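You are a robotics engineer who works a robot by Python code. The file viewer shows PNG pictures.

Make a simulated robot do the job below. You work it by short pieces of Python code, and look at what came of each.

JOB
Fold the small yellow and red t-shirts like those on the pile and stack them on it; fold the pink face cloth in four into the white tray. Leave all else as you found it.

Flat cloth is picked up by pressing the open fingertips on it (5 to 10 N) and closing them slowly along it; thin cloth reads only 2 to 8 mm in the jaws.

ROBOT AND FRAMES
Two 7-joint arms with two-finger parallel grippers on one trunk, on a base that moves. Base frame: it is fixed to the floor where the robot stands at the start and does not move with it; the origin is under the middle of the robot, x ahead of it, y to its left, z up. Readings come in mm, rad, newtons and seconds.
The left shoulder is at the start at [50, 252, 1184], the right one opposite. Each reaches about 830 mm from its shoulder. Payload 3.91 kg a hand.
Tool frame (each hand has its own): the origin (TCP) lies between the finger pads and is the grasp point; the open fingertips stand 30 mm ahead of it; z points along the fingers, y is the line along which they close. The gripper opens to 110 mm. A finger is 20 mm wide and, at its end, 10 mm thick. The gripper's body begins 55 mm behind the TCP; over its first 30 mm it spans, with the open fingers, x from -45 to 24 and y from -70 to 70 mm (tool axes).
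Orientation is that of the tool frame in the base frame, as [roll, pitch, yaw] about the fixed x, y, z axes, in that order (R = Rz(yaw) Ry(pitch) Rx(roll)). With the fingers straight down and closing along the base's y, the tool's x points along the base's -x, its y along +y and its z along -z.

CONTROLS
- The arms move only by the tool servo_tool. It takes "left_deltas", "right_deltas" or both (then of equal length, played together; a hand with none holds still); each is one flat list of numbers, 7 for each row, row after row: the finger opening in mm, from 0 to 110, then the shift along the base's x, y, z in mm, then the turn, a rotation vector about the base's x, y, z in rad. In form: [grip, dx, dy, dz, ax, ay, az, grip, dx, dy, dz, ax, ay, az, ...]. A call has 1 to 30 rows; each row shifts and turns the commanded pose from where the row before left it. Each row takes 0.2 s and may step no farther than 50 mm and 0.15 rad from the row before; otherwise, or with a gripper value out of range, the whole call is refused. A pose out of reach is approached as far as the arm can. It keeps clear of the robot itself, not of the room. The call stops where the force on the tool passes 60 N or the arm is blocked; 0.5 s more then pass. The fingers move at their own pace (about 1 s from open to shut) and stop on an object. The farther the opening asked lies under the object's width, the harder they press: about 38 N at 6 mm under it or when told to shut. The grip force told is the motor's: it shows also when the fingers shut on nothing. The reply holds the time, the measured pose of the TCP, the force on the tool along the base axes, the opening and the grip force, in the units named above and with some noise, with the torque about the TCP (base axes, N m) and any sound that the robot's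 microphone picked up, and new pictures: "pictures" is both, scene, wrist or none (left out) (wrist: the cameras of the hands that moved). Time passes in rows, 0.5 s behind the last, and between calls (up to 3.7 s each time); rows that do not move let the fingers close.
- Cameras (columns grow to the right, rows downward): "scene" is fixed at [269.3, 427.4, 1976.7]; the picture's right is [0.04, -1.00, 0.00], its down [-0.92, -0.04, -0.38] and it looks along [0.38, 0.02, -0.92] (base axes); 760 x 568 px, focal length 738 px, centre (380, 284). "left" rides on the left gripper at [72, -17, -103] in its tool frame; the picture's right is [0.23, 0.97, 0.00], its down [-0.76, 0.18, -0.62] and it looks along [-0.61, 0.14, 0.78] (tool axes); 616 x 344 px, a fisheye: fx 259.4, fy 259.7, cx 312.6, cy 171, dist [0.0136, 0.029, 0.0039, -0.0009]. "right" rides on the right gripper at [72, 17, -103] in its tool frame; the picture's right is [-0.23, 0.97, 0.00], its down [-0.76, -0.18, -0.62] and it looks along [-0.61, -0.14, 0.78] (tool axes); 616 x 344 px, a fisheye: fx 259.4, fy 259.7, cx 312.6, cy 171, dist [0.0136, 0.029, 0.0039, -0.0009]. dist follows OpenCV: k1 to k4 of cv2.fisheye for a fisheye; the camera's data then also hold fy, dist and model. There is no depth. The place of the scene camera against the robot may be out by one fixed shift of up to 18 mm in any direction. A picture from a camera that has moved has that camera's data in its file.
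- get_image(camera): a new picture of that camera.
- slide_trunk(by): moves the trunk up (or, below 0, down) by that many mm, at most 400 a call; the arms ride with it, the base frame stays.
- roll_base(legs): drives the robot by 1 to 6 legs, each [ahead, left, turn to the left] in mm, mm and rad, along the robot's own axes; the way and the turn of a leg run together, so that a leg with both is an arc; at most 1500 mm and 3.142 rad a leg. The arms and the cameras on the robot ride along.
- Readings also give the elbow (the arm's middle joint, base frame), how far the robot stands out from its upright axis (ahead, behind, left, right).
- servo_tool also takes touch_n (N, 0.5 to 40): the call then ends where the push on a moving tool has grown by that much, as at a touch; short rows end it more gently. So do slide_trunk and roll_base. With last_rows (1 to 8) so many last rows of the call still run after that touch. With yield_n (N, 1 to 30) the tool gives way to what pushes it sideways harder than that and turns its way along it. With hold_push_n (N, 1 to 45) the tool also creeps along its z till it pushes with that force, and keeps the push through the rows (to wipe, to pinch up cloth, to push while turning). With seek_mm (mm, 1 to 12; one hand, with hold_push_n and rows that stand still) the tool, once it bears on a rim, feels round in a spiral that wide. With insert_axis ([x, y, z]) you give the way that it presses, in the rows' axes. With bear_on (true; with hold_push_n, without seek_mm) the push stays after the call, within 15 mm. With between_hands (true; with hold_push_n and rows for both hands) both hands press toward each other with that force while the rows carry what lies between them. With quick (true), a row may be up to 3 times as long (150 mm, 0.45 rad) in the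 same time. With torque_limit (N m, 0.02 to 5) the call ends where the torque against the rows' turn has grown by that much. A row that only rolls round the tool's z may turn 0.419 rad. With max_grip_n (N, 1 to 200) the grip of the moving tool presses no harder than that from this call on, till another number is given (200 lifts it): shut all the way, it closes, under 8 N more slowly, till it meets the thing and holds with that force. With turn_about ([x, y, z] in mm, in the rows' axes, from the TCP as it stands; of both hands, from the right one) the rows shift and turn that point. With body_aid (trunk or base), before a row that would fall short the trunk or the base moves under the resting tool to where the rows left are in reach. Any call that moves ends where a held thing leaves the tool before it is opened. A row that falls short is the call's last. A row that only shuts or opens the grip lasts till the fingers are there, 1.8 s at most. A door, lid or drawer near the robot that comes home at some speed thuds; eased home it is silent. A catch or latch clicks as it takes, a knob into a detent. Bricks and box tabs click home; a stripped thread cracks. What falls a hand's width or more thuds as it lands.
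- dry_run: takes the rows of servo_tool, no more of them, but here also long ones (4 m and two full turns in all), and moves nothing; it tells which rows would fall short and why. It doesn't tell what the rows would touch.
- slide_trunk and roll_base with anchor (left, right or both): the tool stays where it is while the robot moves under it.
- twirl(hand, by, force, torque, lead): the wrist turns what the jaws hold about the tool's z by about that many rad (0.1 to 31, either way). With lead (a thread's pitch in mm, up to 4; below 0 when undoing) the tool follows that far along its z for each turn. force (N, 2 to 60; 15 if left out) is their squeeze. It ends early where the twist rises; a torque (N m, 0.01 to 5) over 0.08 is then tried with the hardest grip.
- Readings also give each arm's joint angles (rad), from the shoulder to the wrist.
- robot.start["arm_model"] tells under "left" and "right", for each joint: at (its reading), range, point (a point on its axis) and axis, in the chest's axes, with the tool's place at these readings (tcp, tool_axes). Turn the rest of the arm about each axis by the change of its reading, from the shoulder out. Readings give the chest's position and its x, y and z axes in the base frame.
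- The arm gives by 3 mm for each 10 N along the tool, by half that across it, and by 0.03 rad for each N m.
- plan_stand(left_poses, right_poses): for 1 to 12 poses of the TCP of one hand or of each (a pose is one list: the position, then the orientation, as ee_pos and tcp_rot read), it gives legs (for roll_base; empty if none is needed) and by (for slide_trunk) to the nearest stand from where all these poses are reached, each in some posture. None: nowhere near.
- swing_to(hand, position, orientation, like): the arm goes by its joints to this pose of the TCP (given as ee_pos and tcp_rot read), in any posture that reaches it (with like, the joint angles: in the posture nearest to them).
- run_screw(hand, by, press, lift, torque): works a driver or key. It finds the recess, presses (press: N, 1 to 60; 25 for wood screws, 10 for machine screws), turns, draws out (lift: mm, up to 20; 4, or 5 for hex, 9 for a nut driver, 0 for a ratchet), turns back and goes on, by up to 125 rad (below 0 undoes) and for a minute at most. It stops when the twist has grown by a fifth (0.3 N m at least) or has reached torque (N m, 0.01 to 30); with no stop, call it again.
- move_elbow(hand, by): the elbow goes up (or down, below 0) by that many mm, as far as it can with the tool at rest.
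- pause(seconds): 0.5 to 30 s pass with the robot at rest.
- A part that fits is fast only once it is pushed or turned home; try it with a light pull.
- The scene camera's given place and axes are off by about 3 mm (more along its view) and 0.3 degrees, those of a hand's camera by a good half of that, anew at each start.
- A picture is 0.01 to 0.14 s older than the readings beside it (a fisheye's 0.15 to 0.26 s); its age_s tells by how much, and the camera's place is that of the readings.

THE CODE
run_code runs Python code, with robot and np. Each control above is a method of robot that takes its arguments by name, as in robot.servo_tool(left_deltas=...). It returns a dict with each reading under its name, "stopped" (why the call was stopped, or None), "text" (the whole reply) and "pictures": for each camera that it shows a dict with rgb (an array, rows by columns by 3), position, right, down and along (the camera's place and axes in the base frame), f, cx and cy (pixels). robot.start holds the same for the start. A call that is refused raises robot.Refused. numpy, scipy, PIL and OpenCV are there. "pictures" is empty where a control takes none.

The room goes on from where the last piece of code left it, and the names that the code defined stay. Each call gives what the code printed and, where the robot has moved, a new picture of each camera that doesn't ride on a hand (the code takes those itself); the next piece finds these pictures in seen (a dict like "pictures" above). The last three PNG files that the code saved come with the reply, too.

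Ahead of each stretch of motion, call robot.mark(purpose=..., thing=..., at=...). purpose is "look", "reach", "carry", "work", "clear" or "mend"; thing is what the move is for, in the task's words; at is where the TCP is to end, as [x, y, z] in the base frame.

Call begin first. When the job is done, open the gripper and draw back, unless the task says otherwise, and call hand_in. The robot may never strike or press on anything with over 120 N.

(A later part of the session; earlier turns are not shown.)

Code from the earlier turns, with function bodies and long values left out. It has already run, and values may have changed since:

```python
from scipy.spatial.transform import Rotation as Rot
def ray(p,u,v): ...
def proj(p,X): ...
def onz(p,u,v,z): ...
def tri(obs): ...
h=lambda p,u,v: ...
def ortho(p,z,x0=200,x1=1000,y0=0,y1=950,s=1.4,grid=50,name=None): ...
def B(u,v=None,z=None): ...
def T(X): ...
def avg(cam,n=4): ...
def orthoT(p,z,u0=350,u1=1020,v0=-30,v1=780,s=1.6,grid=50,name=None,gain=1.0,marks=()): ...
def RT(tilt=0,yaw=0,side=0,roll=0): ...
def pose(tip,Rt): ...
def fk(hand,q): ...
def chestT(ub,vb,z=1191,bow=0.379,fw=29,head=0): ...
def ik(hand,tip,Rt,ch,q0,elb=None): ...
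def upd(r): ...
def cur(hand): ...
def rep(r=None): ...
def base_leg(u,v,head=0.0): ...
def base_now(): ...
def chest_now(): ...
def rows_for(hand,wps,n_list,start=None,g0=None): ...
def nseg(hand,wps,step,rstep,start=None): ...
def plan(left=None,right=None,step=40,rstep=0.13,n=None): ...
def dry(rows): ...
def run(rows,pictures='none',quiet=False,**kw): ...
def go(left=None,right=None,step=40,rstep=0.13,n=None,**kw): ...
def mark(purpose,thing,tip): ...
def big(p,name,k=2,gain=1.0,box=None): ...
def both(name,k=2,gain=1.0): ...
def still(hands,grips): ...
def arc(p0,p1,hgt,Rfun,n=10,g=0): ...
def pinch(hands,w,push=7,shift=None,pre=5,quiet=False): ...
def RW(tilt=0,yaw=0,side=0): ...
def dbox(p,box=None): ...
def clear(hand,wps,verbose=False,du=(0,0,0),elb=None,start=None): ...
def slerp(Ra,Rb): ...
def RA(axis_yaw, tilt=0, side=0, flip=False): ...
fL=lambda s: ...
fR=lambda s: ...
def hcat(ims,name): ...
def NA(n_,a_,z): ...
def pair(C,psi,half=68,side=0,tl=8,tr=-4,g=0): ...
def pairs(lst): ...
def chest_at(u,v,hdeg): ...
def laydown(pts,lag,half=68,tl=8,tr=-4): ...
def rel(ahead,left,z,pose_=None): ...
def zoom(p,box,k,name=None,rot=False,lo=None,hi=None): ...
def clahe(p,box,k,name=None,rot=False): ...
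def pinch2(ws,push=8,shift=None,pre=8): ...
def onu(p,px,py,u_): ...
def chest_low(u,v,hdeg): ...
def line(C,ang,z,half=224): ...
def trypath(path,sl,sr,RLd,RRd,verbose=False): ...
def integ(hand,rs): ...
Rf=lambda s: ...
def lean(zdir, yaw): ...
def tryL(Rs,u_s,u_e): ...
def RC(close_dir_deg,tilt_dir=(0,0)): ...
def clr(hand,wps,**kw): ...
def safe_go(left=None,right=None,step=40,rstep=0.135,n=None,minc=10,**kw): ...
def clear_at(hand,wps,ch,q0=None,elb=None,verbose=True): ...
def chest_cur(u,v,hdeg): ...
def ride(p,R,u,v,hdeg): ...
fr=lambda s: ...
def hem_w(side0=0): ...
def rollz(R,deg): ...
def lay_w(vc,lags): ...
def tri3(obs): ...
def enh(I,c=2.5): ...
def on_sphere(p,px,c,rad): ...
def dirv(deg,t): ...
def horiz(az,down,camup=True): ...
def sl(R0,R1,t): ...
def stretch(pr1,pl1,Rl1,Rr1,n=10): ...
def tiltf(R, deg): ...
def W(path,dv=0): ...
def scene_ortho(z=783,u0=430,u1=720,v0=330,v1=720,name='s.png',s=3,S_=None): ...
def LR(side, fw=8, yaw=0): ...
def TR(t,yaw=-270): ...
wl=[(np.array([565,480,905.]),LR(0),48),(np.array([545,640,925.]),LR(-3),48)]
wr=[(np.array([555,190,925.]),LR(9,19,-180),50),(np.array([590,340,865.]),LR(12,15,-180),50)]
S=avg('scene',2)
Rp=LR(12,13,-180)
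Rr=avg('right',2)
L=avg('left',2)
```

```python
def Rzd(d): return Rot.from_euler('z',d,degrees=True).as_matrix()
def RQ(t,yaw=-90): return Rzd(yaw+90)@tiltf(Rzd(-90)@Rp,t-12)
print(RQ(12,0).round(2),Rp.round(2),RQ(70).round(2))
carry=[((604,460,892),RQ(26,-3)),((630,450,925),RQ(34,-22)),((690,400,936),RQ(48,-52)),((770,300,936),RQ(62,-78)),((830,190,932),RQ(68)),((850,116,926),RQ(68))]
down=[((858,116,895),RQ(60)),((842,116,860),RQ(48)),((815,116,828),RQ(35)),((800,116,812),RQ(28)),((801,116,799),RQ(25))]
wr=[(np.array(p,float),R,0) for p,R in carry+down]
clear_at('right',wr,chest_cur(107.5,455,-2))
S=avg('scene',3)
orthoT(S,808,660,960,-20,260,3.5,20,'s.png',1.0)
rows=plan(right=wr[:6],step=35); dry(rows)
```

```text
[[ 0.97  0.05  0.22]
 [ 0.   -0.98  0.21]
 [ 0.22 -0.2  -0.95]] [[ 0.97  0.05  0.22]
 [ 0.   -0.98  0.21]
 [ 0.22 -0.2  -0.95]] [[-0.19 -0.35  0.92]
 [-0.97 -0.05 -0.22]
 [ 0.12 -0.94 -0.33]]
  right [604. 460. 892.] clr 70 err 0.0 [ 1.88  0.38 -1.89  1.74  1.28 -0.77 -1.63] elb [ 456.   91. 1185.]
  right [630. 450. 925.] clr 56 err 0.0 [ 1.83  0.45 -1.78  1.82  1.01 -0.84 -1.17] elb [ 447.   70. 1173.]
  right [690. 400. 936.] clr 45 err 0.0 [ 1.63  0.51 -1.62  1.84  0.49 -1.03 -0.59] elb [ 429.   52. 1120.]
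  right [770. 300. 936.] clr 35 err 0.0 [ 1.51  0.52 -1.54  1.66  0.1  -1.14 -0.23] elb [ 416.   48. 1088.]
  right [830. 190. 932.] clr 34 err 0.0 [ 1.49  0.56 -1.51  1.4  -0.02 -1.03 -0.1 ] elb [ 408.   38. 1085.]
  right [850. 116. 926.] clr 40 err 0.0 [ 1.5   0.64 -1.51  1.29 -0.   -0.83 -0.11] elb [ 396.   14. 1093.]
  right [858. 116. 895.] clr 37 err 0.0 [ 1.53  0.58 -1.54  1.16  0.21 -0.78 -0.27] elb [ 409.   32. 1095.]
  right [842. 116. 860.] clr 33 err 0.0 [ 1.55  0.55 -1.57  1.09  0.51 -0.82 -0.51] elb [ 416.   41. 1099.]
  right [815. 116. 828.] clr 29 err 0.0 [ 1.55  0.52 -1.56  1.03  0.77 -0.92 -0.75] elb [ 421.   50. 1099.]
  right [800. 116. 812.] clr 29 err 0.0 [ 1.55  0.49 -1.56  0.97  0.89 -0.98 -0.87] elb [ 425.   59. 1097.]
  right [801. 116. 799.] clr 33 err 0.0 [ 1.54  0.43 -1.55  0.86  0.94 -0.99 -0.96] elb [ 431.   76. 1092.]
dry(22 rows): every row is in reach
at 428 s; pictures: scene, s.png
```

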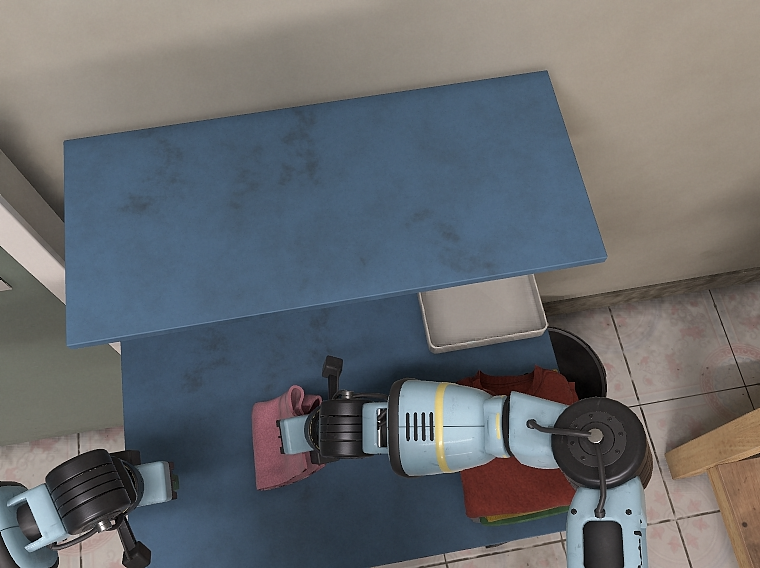

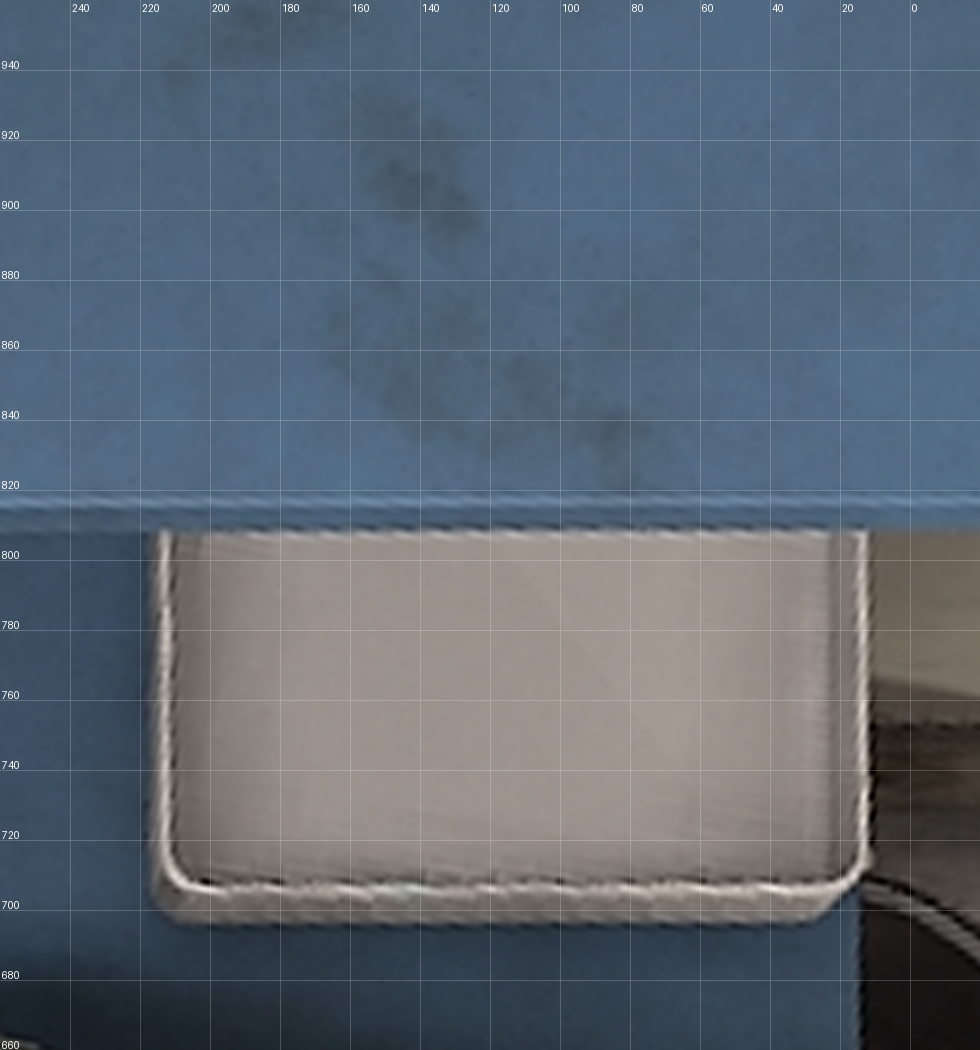

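```python
wr=[(np.array(p,float),R,0) for p,R in carry[:3]+[((760,320,936),RQ(60,-75))]]
r=safe_go(right=wr,step=25)
Rr=avg('right',1); big(Rr,'b.png',2,1.2); S=avg('scene',1); big(S,'s.png',4,1.2,(280,250,560,450))
L=avg('left',1); big(L,'c.png',5,1.3,(0,80,240,300))
```

```text
right shelf clearance 38.0 ik err 0.0 body over table 129.0
dry(16 rows): every row is in reach
stopped: None | t 432.0 | []
left tip [545.1 639.2 925.1] z [ 0.14 -0.06 -0.99] y [ 0.01  1.   -0.06] F [-0.5  0.1 -0.4] w 47.4 gf 0.0 elb [ 388.  931. 1119.] q [ 1.5   0.87 -1.29  2.12 -1.92  1.57 -1.92]
right tip [759.8 320.  935.9] z [ 0.88  0.01 -0.48] y [-0.47 -0.18 -0.86] F [-0.   0.7 -1.6] w 11.1 gf 28.4 elb [ 421.   52. 1098.] q [ 1.55  0.51 -1.59  1.68  0.15 -1.13 -0.23]
["right joints allow a turn about the tool's z of: [4.189, -3.665]"]
at 433 s; pictures: scene, b.png, s.png, c.png
```

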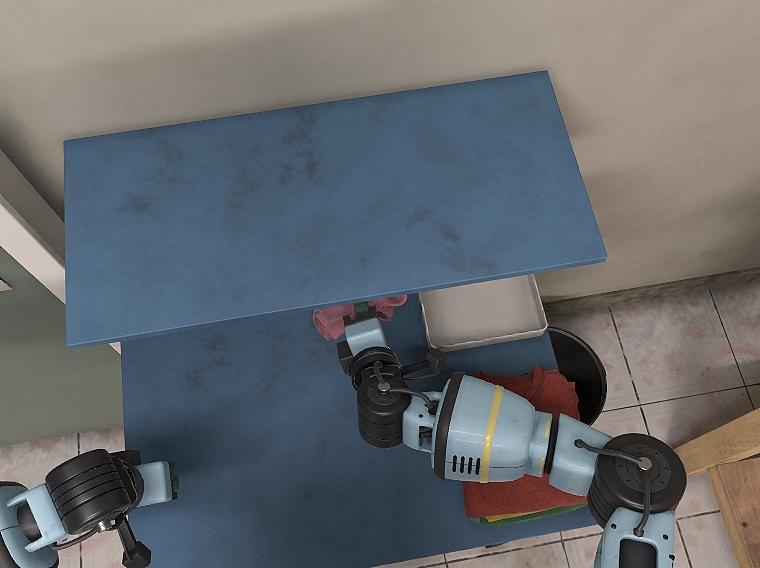

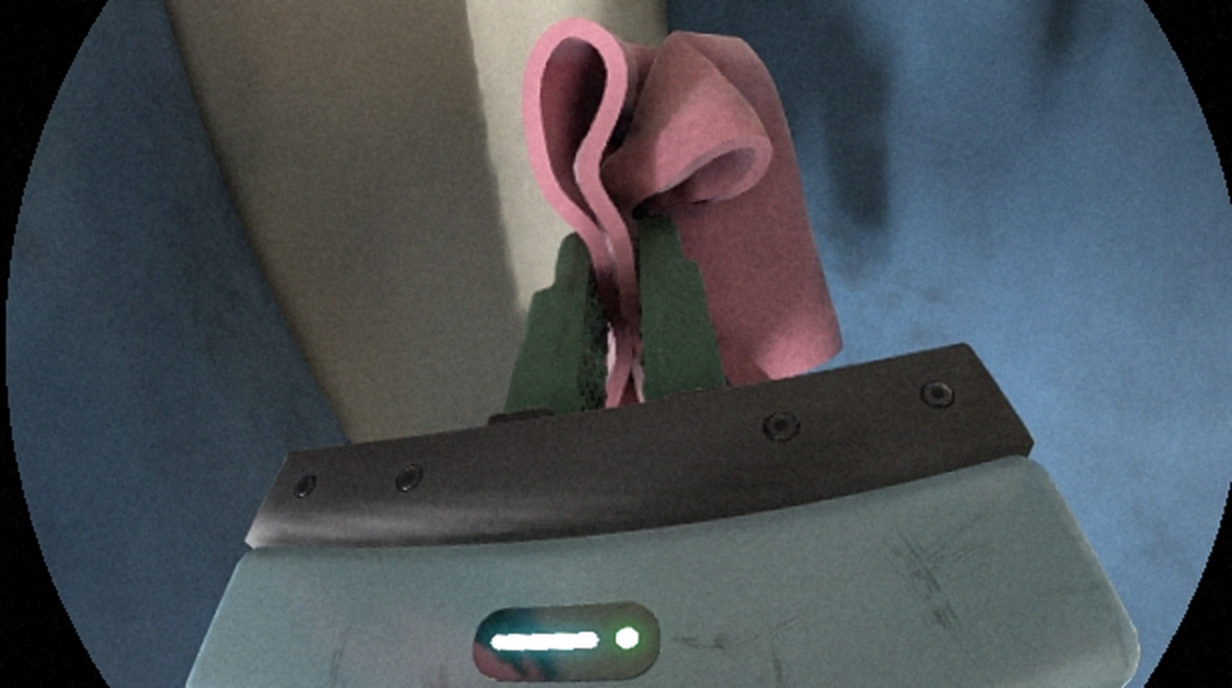

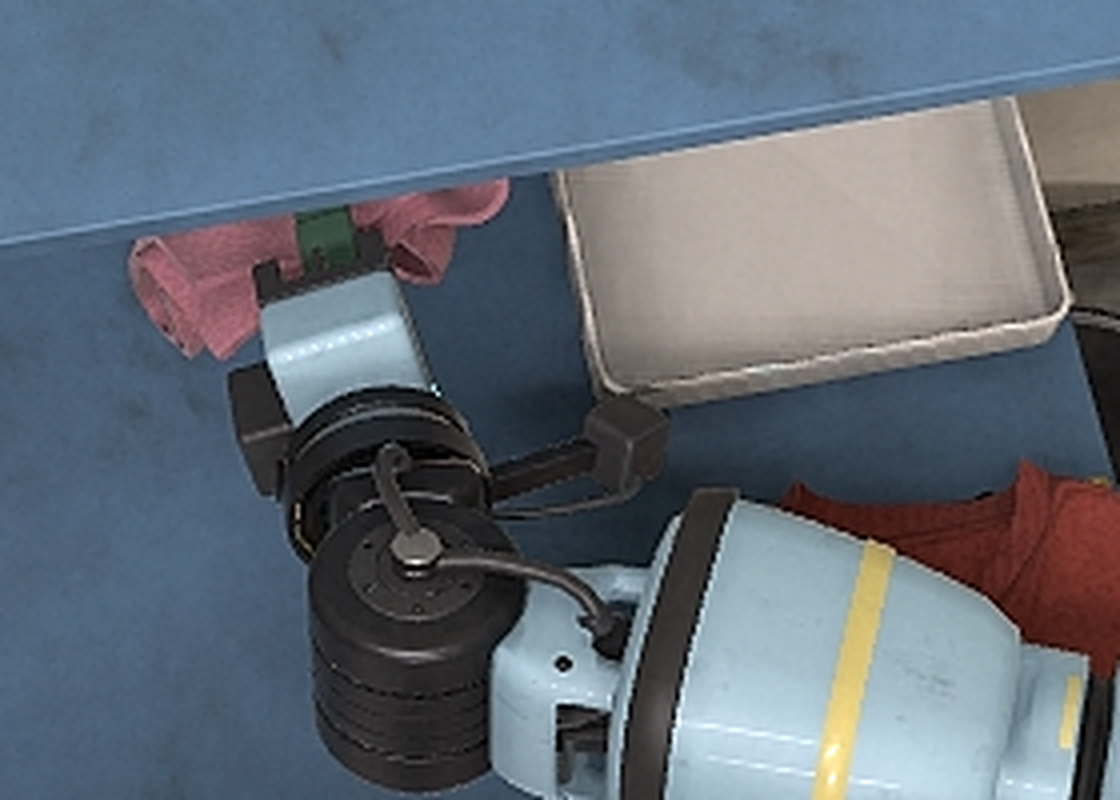

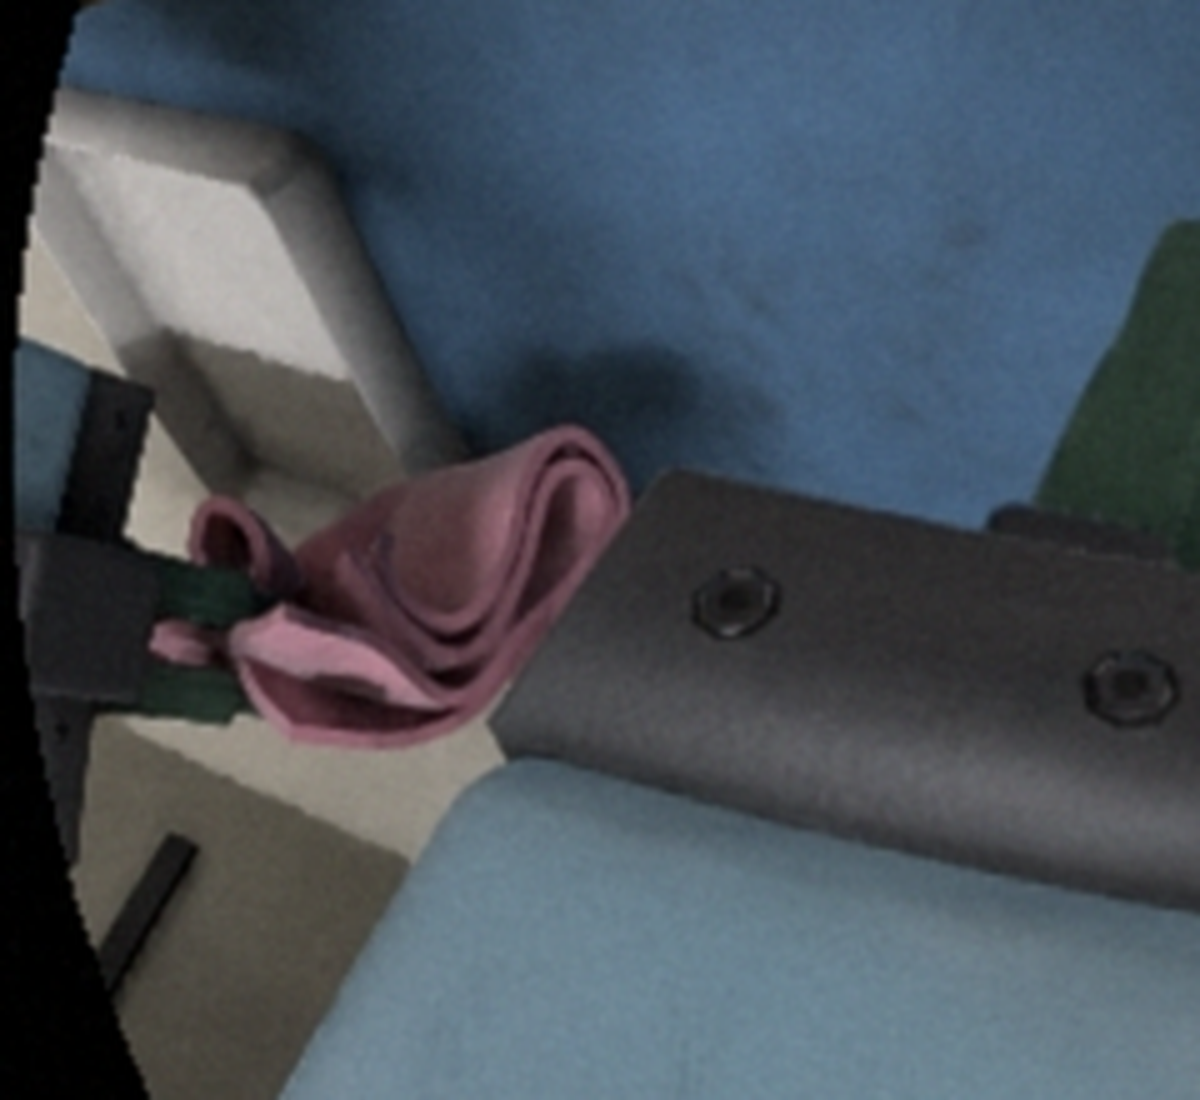

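```python
print(tri3([(L,117,167),(Rr,420,175)]))
print(tri3([(L,117,167),(S,280+190/4,250+355/4)]))
print(tri3([(L,117,167),(S,280+135/4,250+270/4)]))
for z in (830,845,860):
    print(z,T(onz(Rr,420,175,z)),T(onz(Rr,372,22,z)),T(onz(Rr,388,45,z)))
```

```text
(array([736.9, 378.7, 848.9]), [1.0, 1.0])
(array([737.7, 378.1, 847.7]), [0.7, 0.7])
(array([760.4, 382.9, 848.1]), [20.5, 20.5])
830 [750.65 397.12 830.  ] [832.83 273.91 830.  ] [810.39 291.68 830.  ]
845 [740.7  383.24 845.  ] [815.39 271.26 845.  ] [795.   287.41 845.  ]
860 [730.75 369.37 860.  ] [797.95 268.62 860.  ] [779.6  283.15 860.  ]
at 433 s; pictures: none, as the robot has not moved
```

```python
path=[((825,220,932),RQ(66,-86)),((875,135,926),RQ(68,-92)),((888,115,912),RQ(67,-93)),((890,114,890),RQ(64,-93))]
wr=[(np.array(p,float),R,0) for p,R in path]
r=safe_go(right=wr,step=25)
Rr=avg('right',1); big(Rr,'b.png',2,1.3)
L=avg('left',1); big(L,'c.png',8,1.5,(0,70,140,220))
```

```text
right shelf clearance 25.0 ik err 0.0 body over table 77.0
dry(14 rows): every row is in reach
stopped: None | t 436.5 | []
left tip [545.1 639.1 925.1] z [ 0.14 -0.06 -0.99] y [ 0.01  1.   -0.06] F [-0.6  0.3 -0.3] w 47.4 gf 0.1 elb [ 388.  932. 1118.] q [ 1.5   0.87 -1.29  2.13 -1.92  1.57 -1.91]
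right tip [889.9 115.  889.6] z [ 0.87 -0.27 -0.42] y [-0.44 -0.02 -0.9 ] F [ 0.   1.1 -1.8] w 11.1 gf 28.2 elb [ 425.   72. 1084.] q [ 1.51  0.45 -1.53  0.91  0.09 -0.7  -0.16]
["right joints allow a turn about the tool's z of: [5.061, -3.491]"]
at 438 s; pictures: scene, b.png, c.png
```

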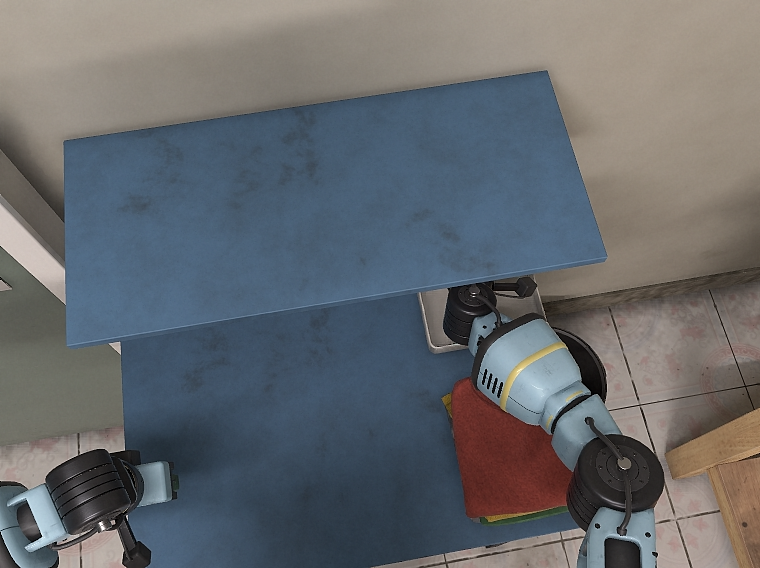

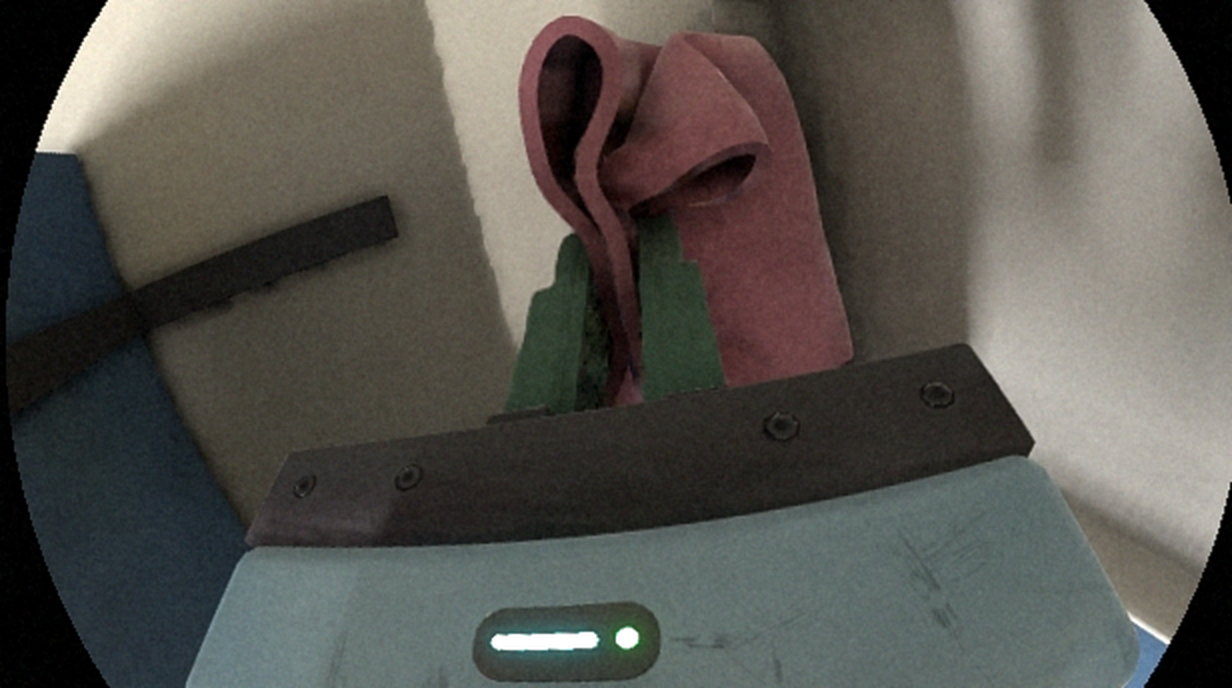

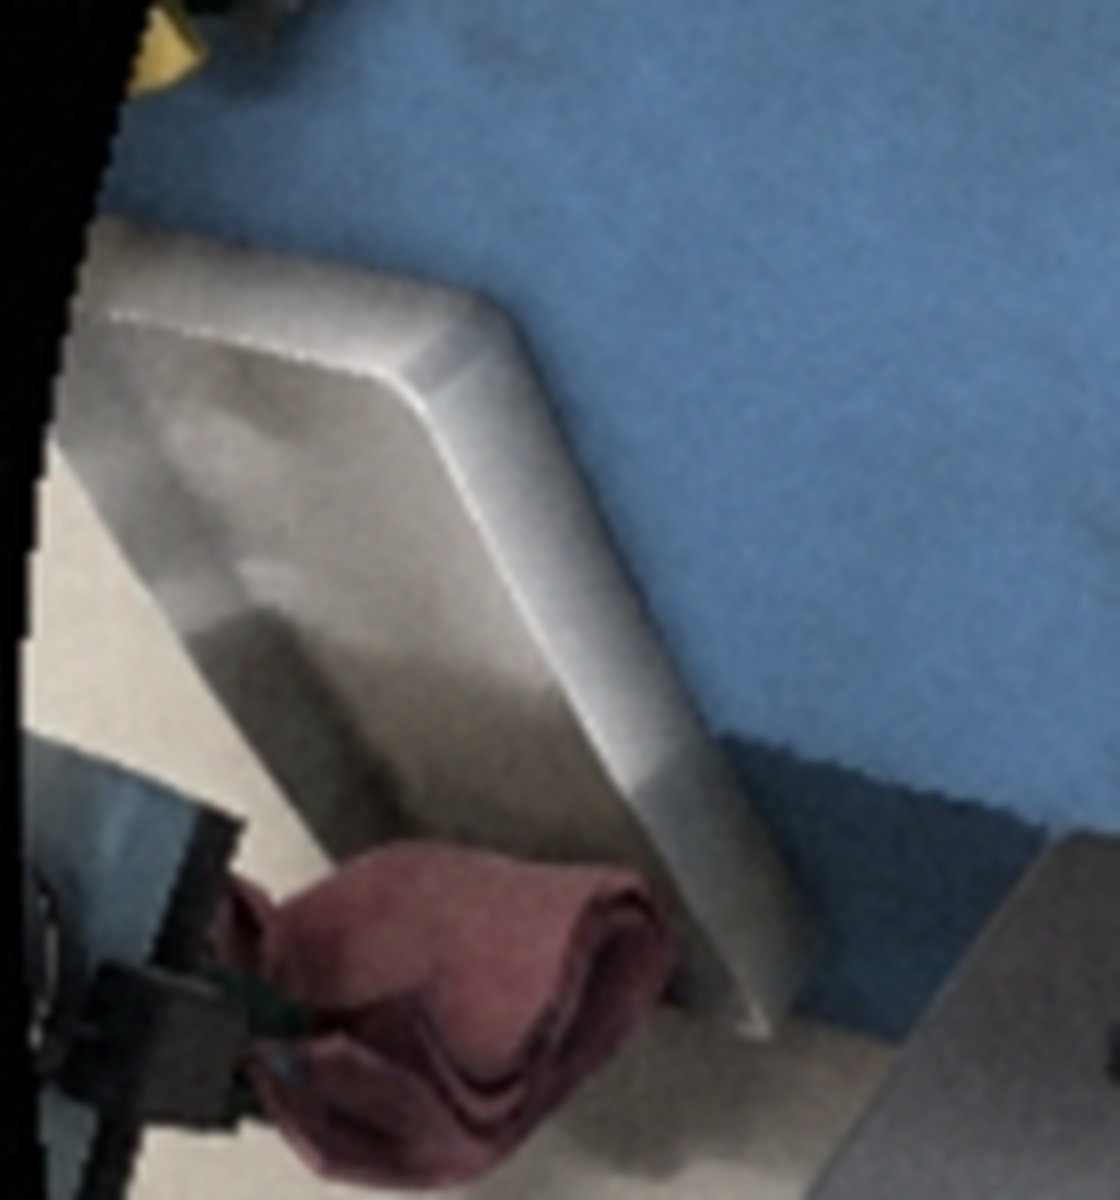

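```python
print(tri3([(L,80.6,181.3),(Rr,425,179)]))
print(tri3([(L,53,176),(Rr,388,35)]))
print('rim far-left corner',T(onz(L,96,200,808)),'near-left',T(onz(L,50,117.5,808)))
```

```text
(array([886.3, 177.9, 805. ]), [0.7, 0.7])
(array([909.1,  64.6, 805.5]), [1.7, 1.7])
rim far-left corner [945.19 197.28 808.  ] near-left [706.35 198.56 808.  ]
at 438 s; pictures: none, as the robot has not moved
```

```python
path=[((887,114,873),RQ(61,-94)),((868,114,859),RQ(54,-94)),((842,114,843),RQ(45,-93)),((818,114,826),RQ(35,-92)),((806,114,814),RQ(28,-91))]
wr=[(np.array(p,float),R,0) for p,R in path]
r=safe_go(right=wr,step=14)
Rr=avg('right',2); big(Rr,'b.png',2,1.3)
L=avg('left',2); big(L,'c.png',8,1.5,(0,70,140,220))
orthoT(Rr,795,690,960,0,240,4,20,'s.png',1.3)
```

```text
right shelf clearance 25.0 ik err 0.0 body over table 63.0
dry(12 rows): every row is in reach
stopped: None | t 440.6 | []
left tip [545.  639.  925.1] z [ 0.14 -0.06 -0.99] y [ 0.01  1.   -0.06] F [-0.4  0.3 -0.2] w 47.4 gf 0.1 elb [ 388.  932. 1118.] q [ 1.5   0.87 -1.29  2.13 -1.92  1.57 -1.91]
right tip [806.6 113.8 813.6] z [ 0.45 -0.23 -0.86] y [-0.89 -0.03 -0.46] F [ 0.3  1.  -1.2] w 8.9 gf 36.2 elb [ 431.   68. 1100.] q [ 1.57  0.46 -1.58  0.91  0.92 -0.98 -0.89]
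["right joints allow a turn about the tool's z of: [4.887, -2.269]"]
at 441 s; pictures: scene, b.png, c.png, s.png
```

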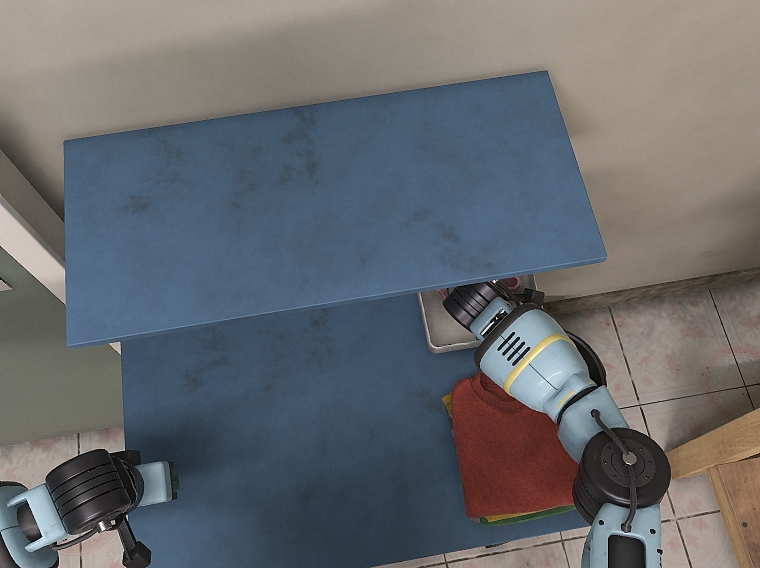

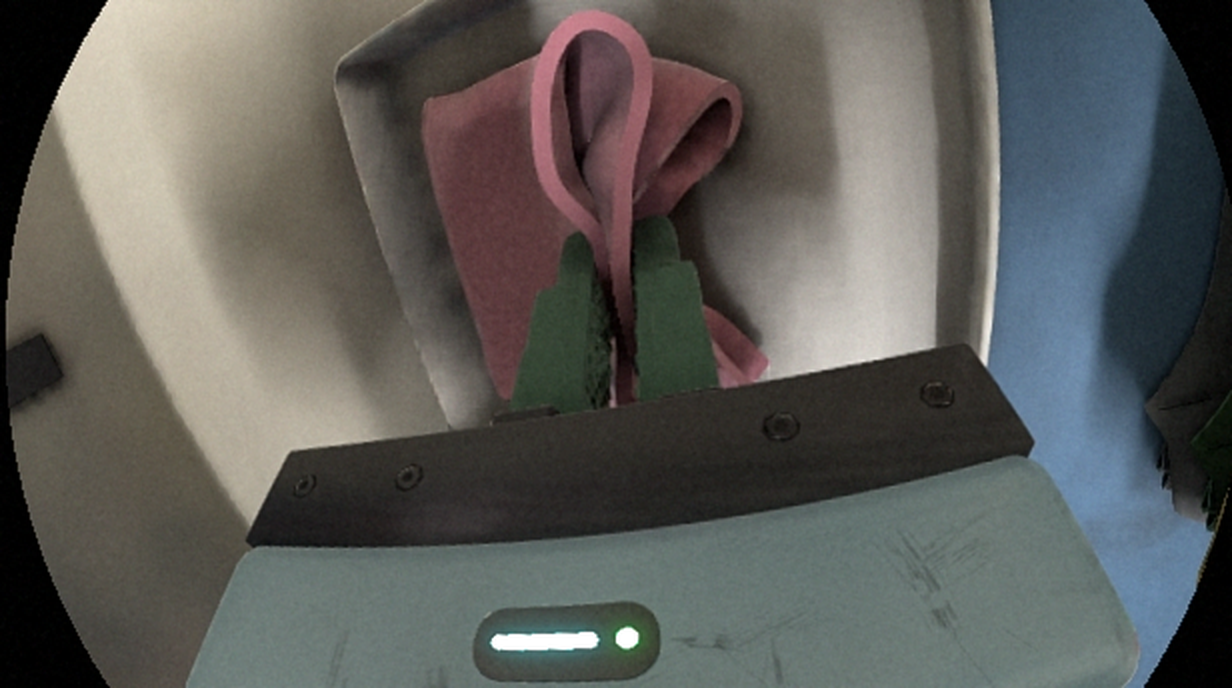

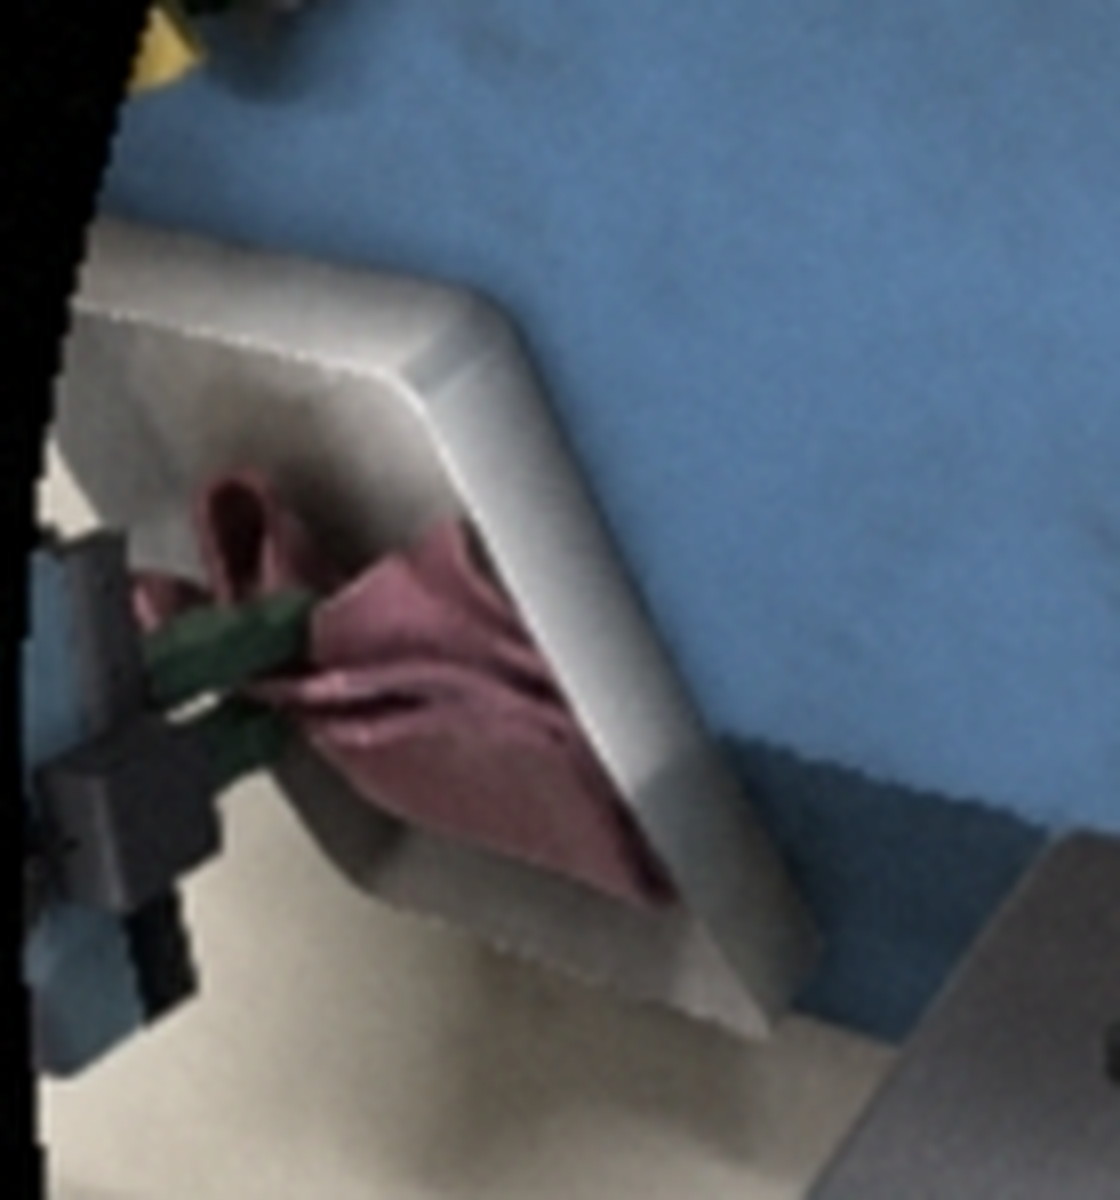

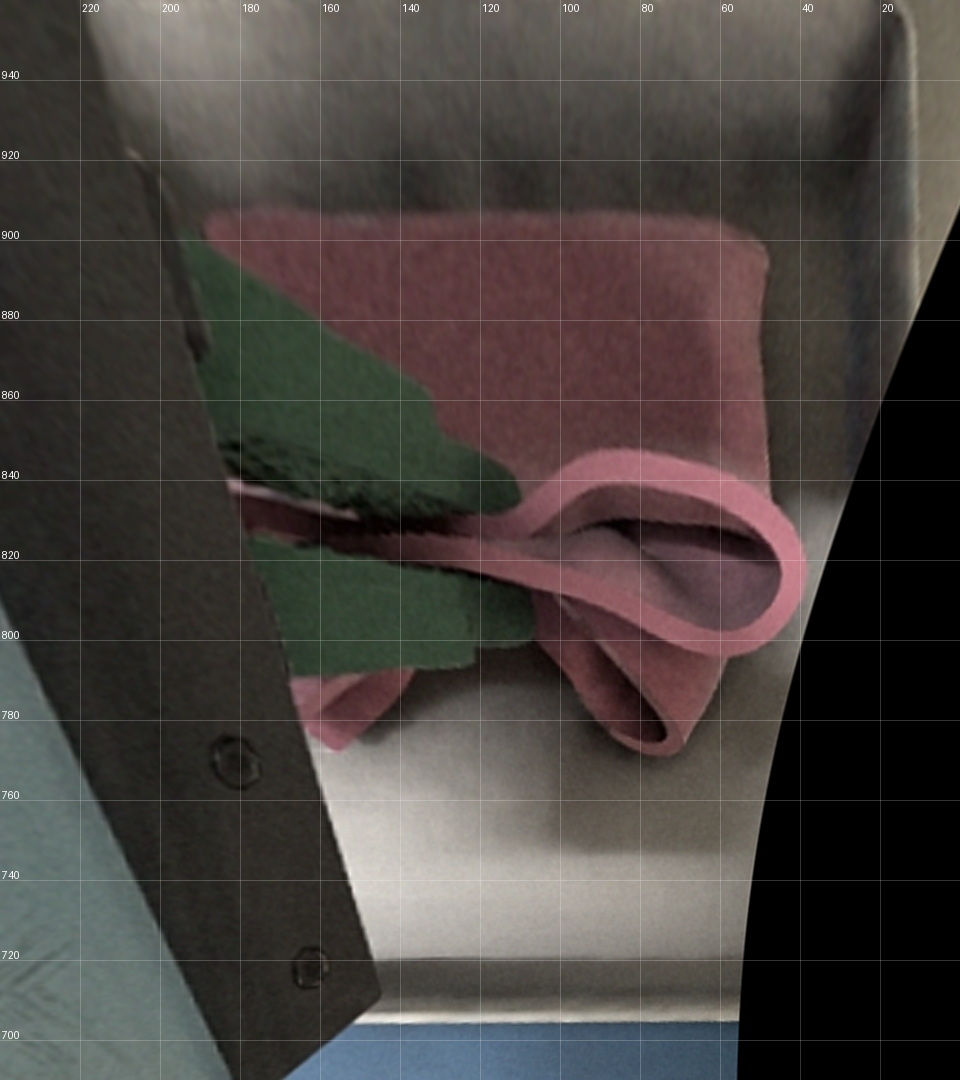

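```python
Rq=RQ(28,-91)
mark('clear','pink face cloth',(715,114,890))
r=safe_go(right=[(np.array([805,114,813.]),Rq,24),(np.array([803,114,814.]),Rq,38)],step=0.8,quiet=True)
path=[((785,114,815),RQ(27,-91)),((765,114,821),RQ(26,-91)),((746,114,842),RQ(26,-91)),((722,114,885),RQ(28,-91))]
r=safe_go(right=[(np.array(p,float),R,38) for p,R in path],step=12)
Rr=avg('right',3); big(Rr,'b.png',2,1.3)
L=avg('left',2); big(L,'c.png',8,1.5,(0,70,140,220))
orthoT(Rr,797,690,960,0,240,4,20,'s.png',1.3)
```

```text
right shelf clearance 25.0 ik err 0.0 body over table 64.0
dry(6 rows): every row is in reach
["right joints allow a turn about the tool's z of: [4.887, -2.269]"]
right shelf clearance 18.0 ik err 0.0 body over table 67.0
dry(12 rows): every row is in reach
stopped: None | t 445.2 | []
left tip [545.  639.1 925. ] z [ 0.14 -0.06 -0.99] y [ 0.01  1.   -0.06] F [-0.7  0.6 -0.4] w 47.4 gf 0.0 elb [ 388.  932. 1118.] q [ 1.5   0.87 -1.29  2.13 -1.92  1.58 -1.91]
right tip [722.2 113.6 885.2] z [ 0.46 -0.23 -0.86] y [-0.89 -0.03 -0.46] F [ 0.3  0.8 -0.9] w 38.1 gf 0.1 elb [ 383.  -22. 1140.] q [ 1.66  0.78 -1.59  1.55  0.86 -1.22 -0.64]
["right joints allow a turn about the tool's z of: [4.887, -2.618]"]
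at 445 s; pictures: scene, b.png, c.png, s.png
```

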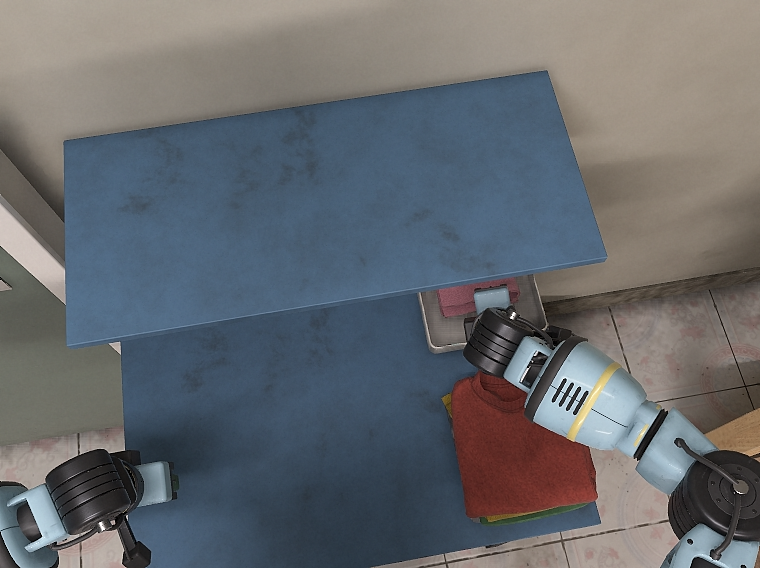

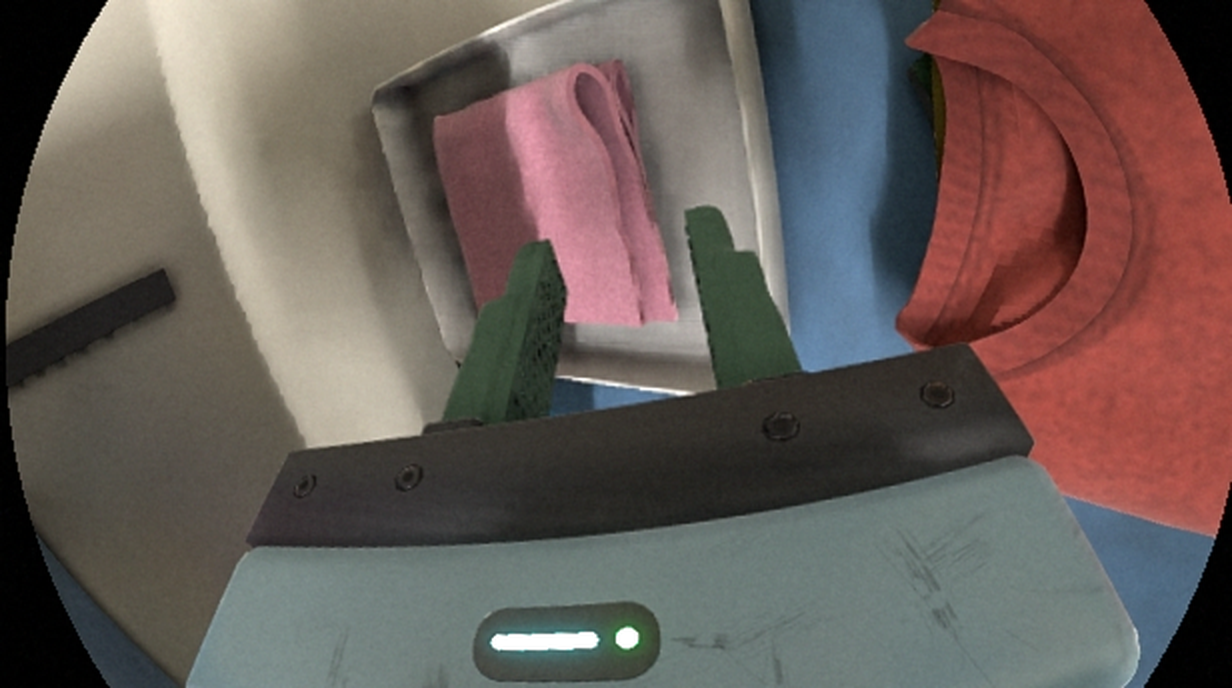

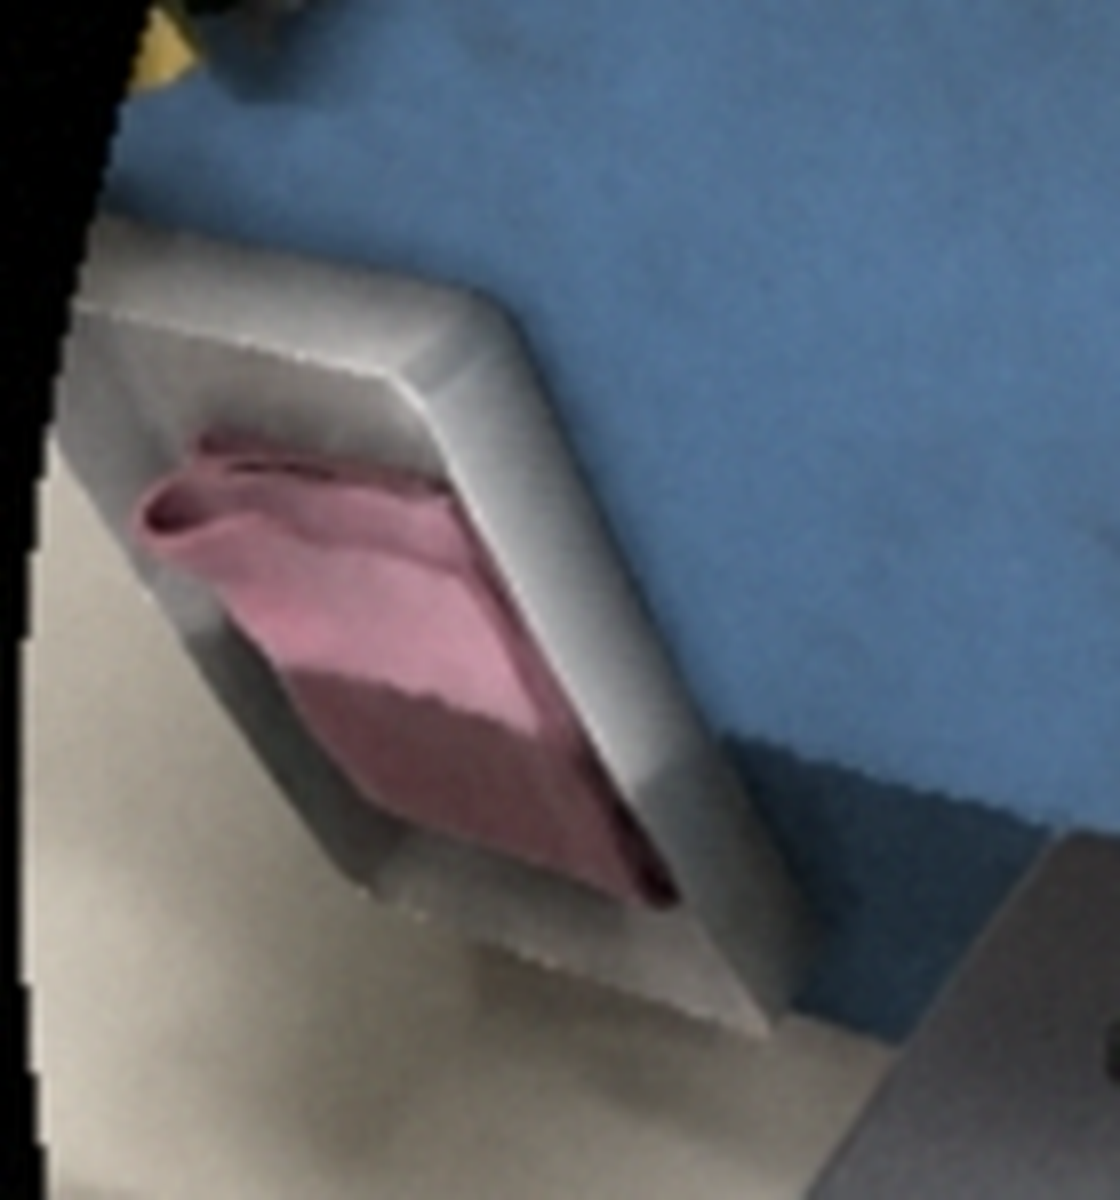

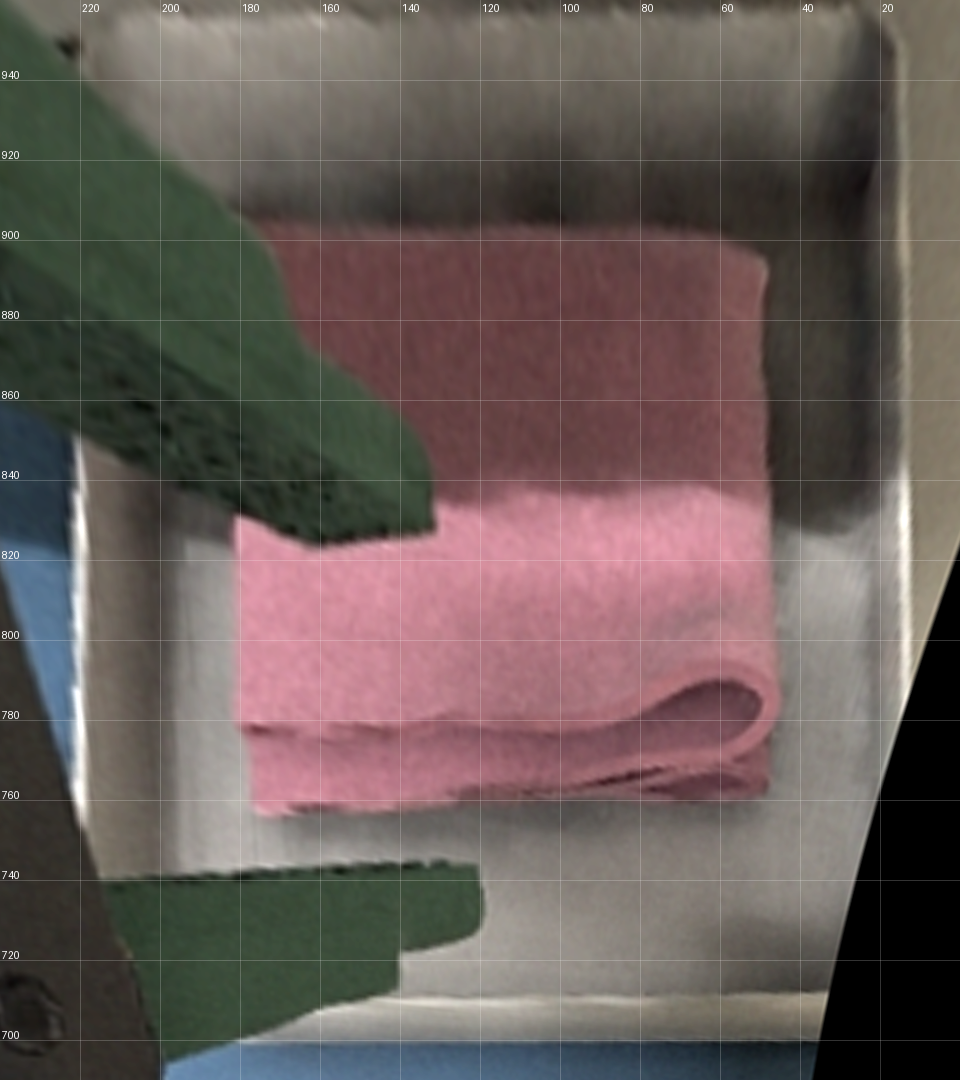

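```python
path=[((670,135,925),RQ(28,-88)),((600,230,965),RQ(26,-80)),((565,330,985),RQ(24,-72))]
mark('clear','pink face cloth',path[-1][0])
r=safe_go(right=[(np.array(p,float),R,60) for p,R in path],step=35)
S=avg('scene',3); big(S,'s.png',3,1.1,(380,250,660,560))
Rr=avg('right',3); big(Rr,'b.png',2,1.2)
from PIL import Image
s0=robot.start['pictures']['scene']['rgb'] if 'pictures' in robot.start and 'scene' in robot.start['pictures'] else None
if s0 is not None: Image.fromarray(np.hstack([s0.astype(np.uint8),np.clip(S['rgb'],0,255).astype(np.uint8)])).save('c.png')
```

```text
right shelf clearance 22.0 ik err 0.0 body over table 149.0
dry(11 rows): every row is in reach
stopped: None | t 447.9 | []
left tip [545.2 639.2 925. ] z [ 0.14 -0.06 -0.99] y [ 0.01  1.   -0.06] F [ 0.   0.  -0.3] w 47.4 gf 0.1 elb [ 388.  931. 1119.] q [ 1.5   0.87 -1.29  2.12 -1.92  1.57 -1.92]
right tip [564.4 330.1 984.3] z [ 0.45 -0.09 -0.89] y [-0.86 -0.33 -0.4 ] F [-0.   0.7 -0.3] w 59.9 gf 0.1 elb [ 434.   42. 1176.] q [ 1.81  0.55 -1.55  2.15  1.02 -1.67 -0.35]
["right joints allow a turn about the tool's z of: [3.665, -2.967]"]
at 448 s; pictures: scene, s.png, b.png, c.png
```

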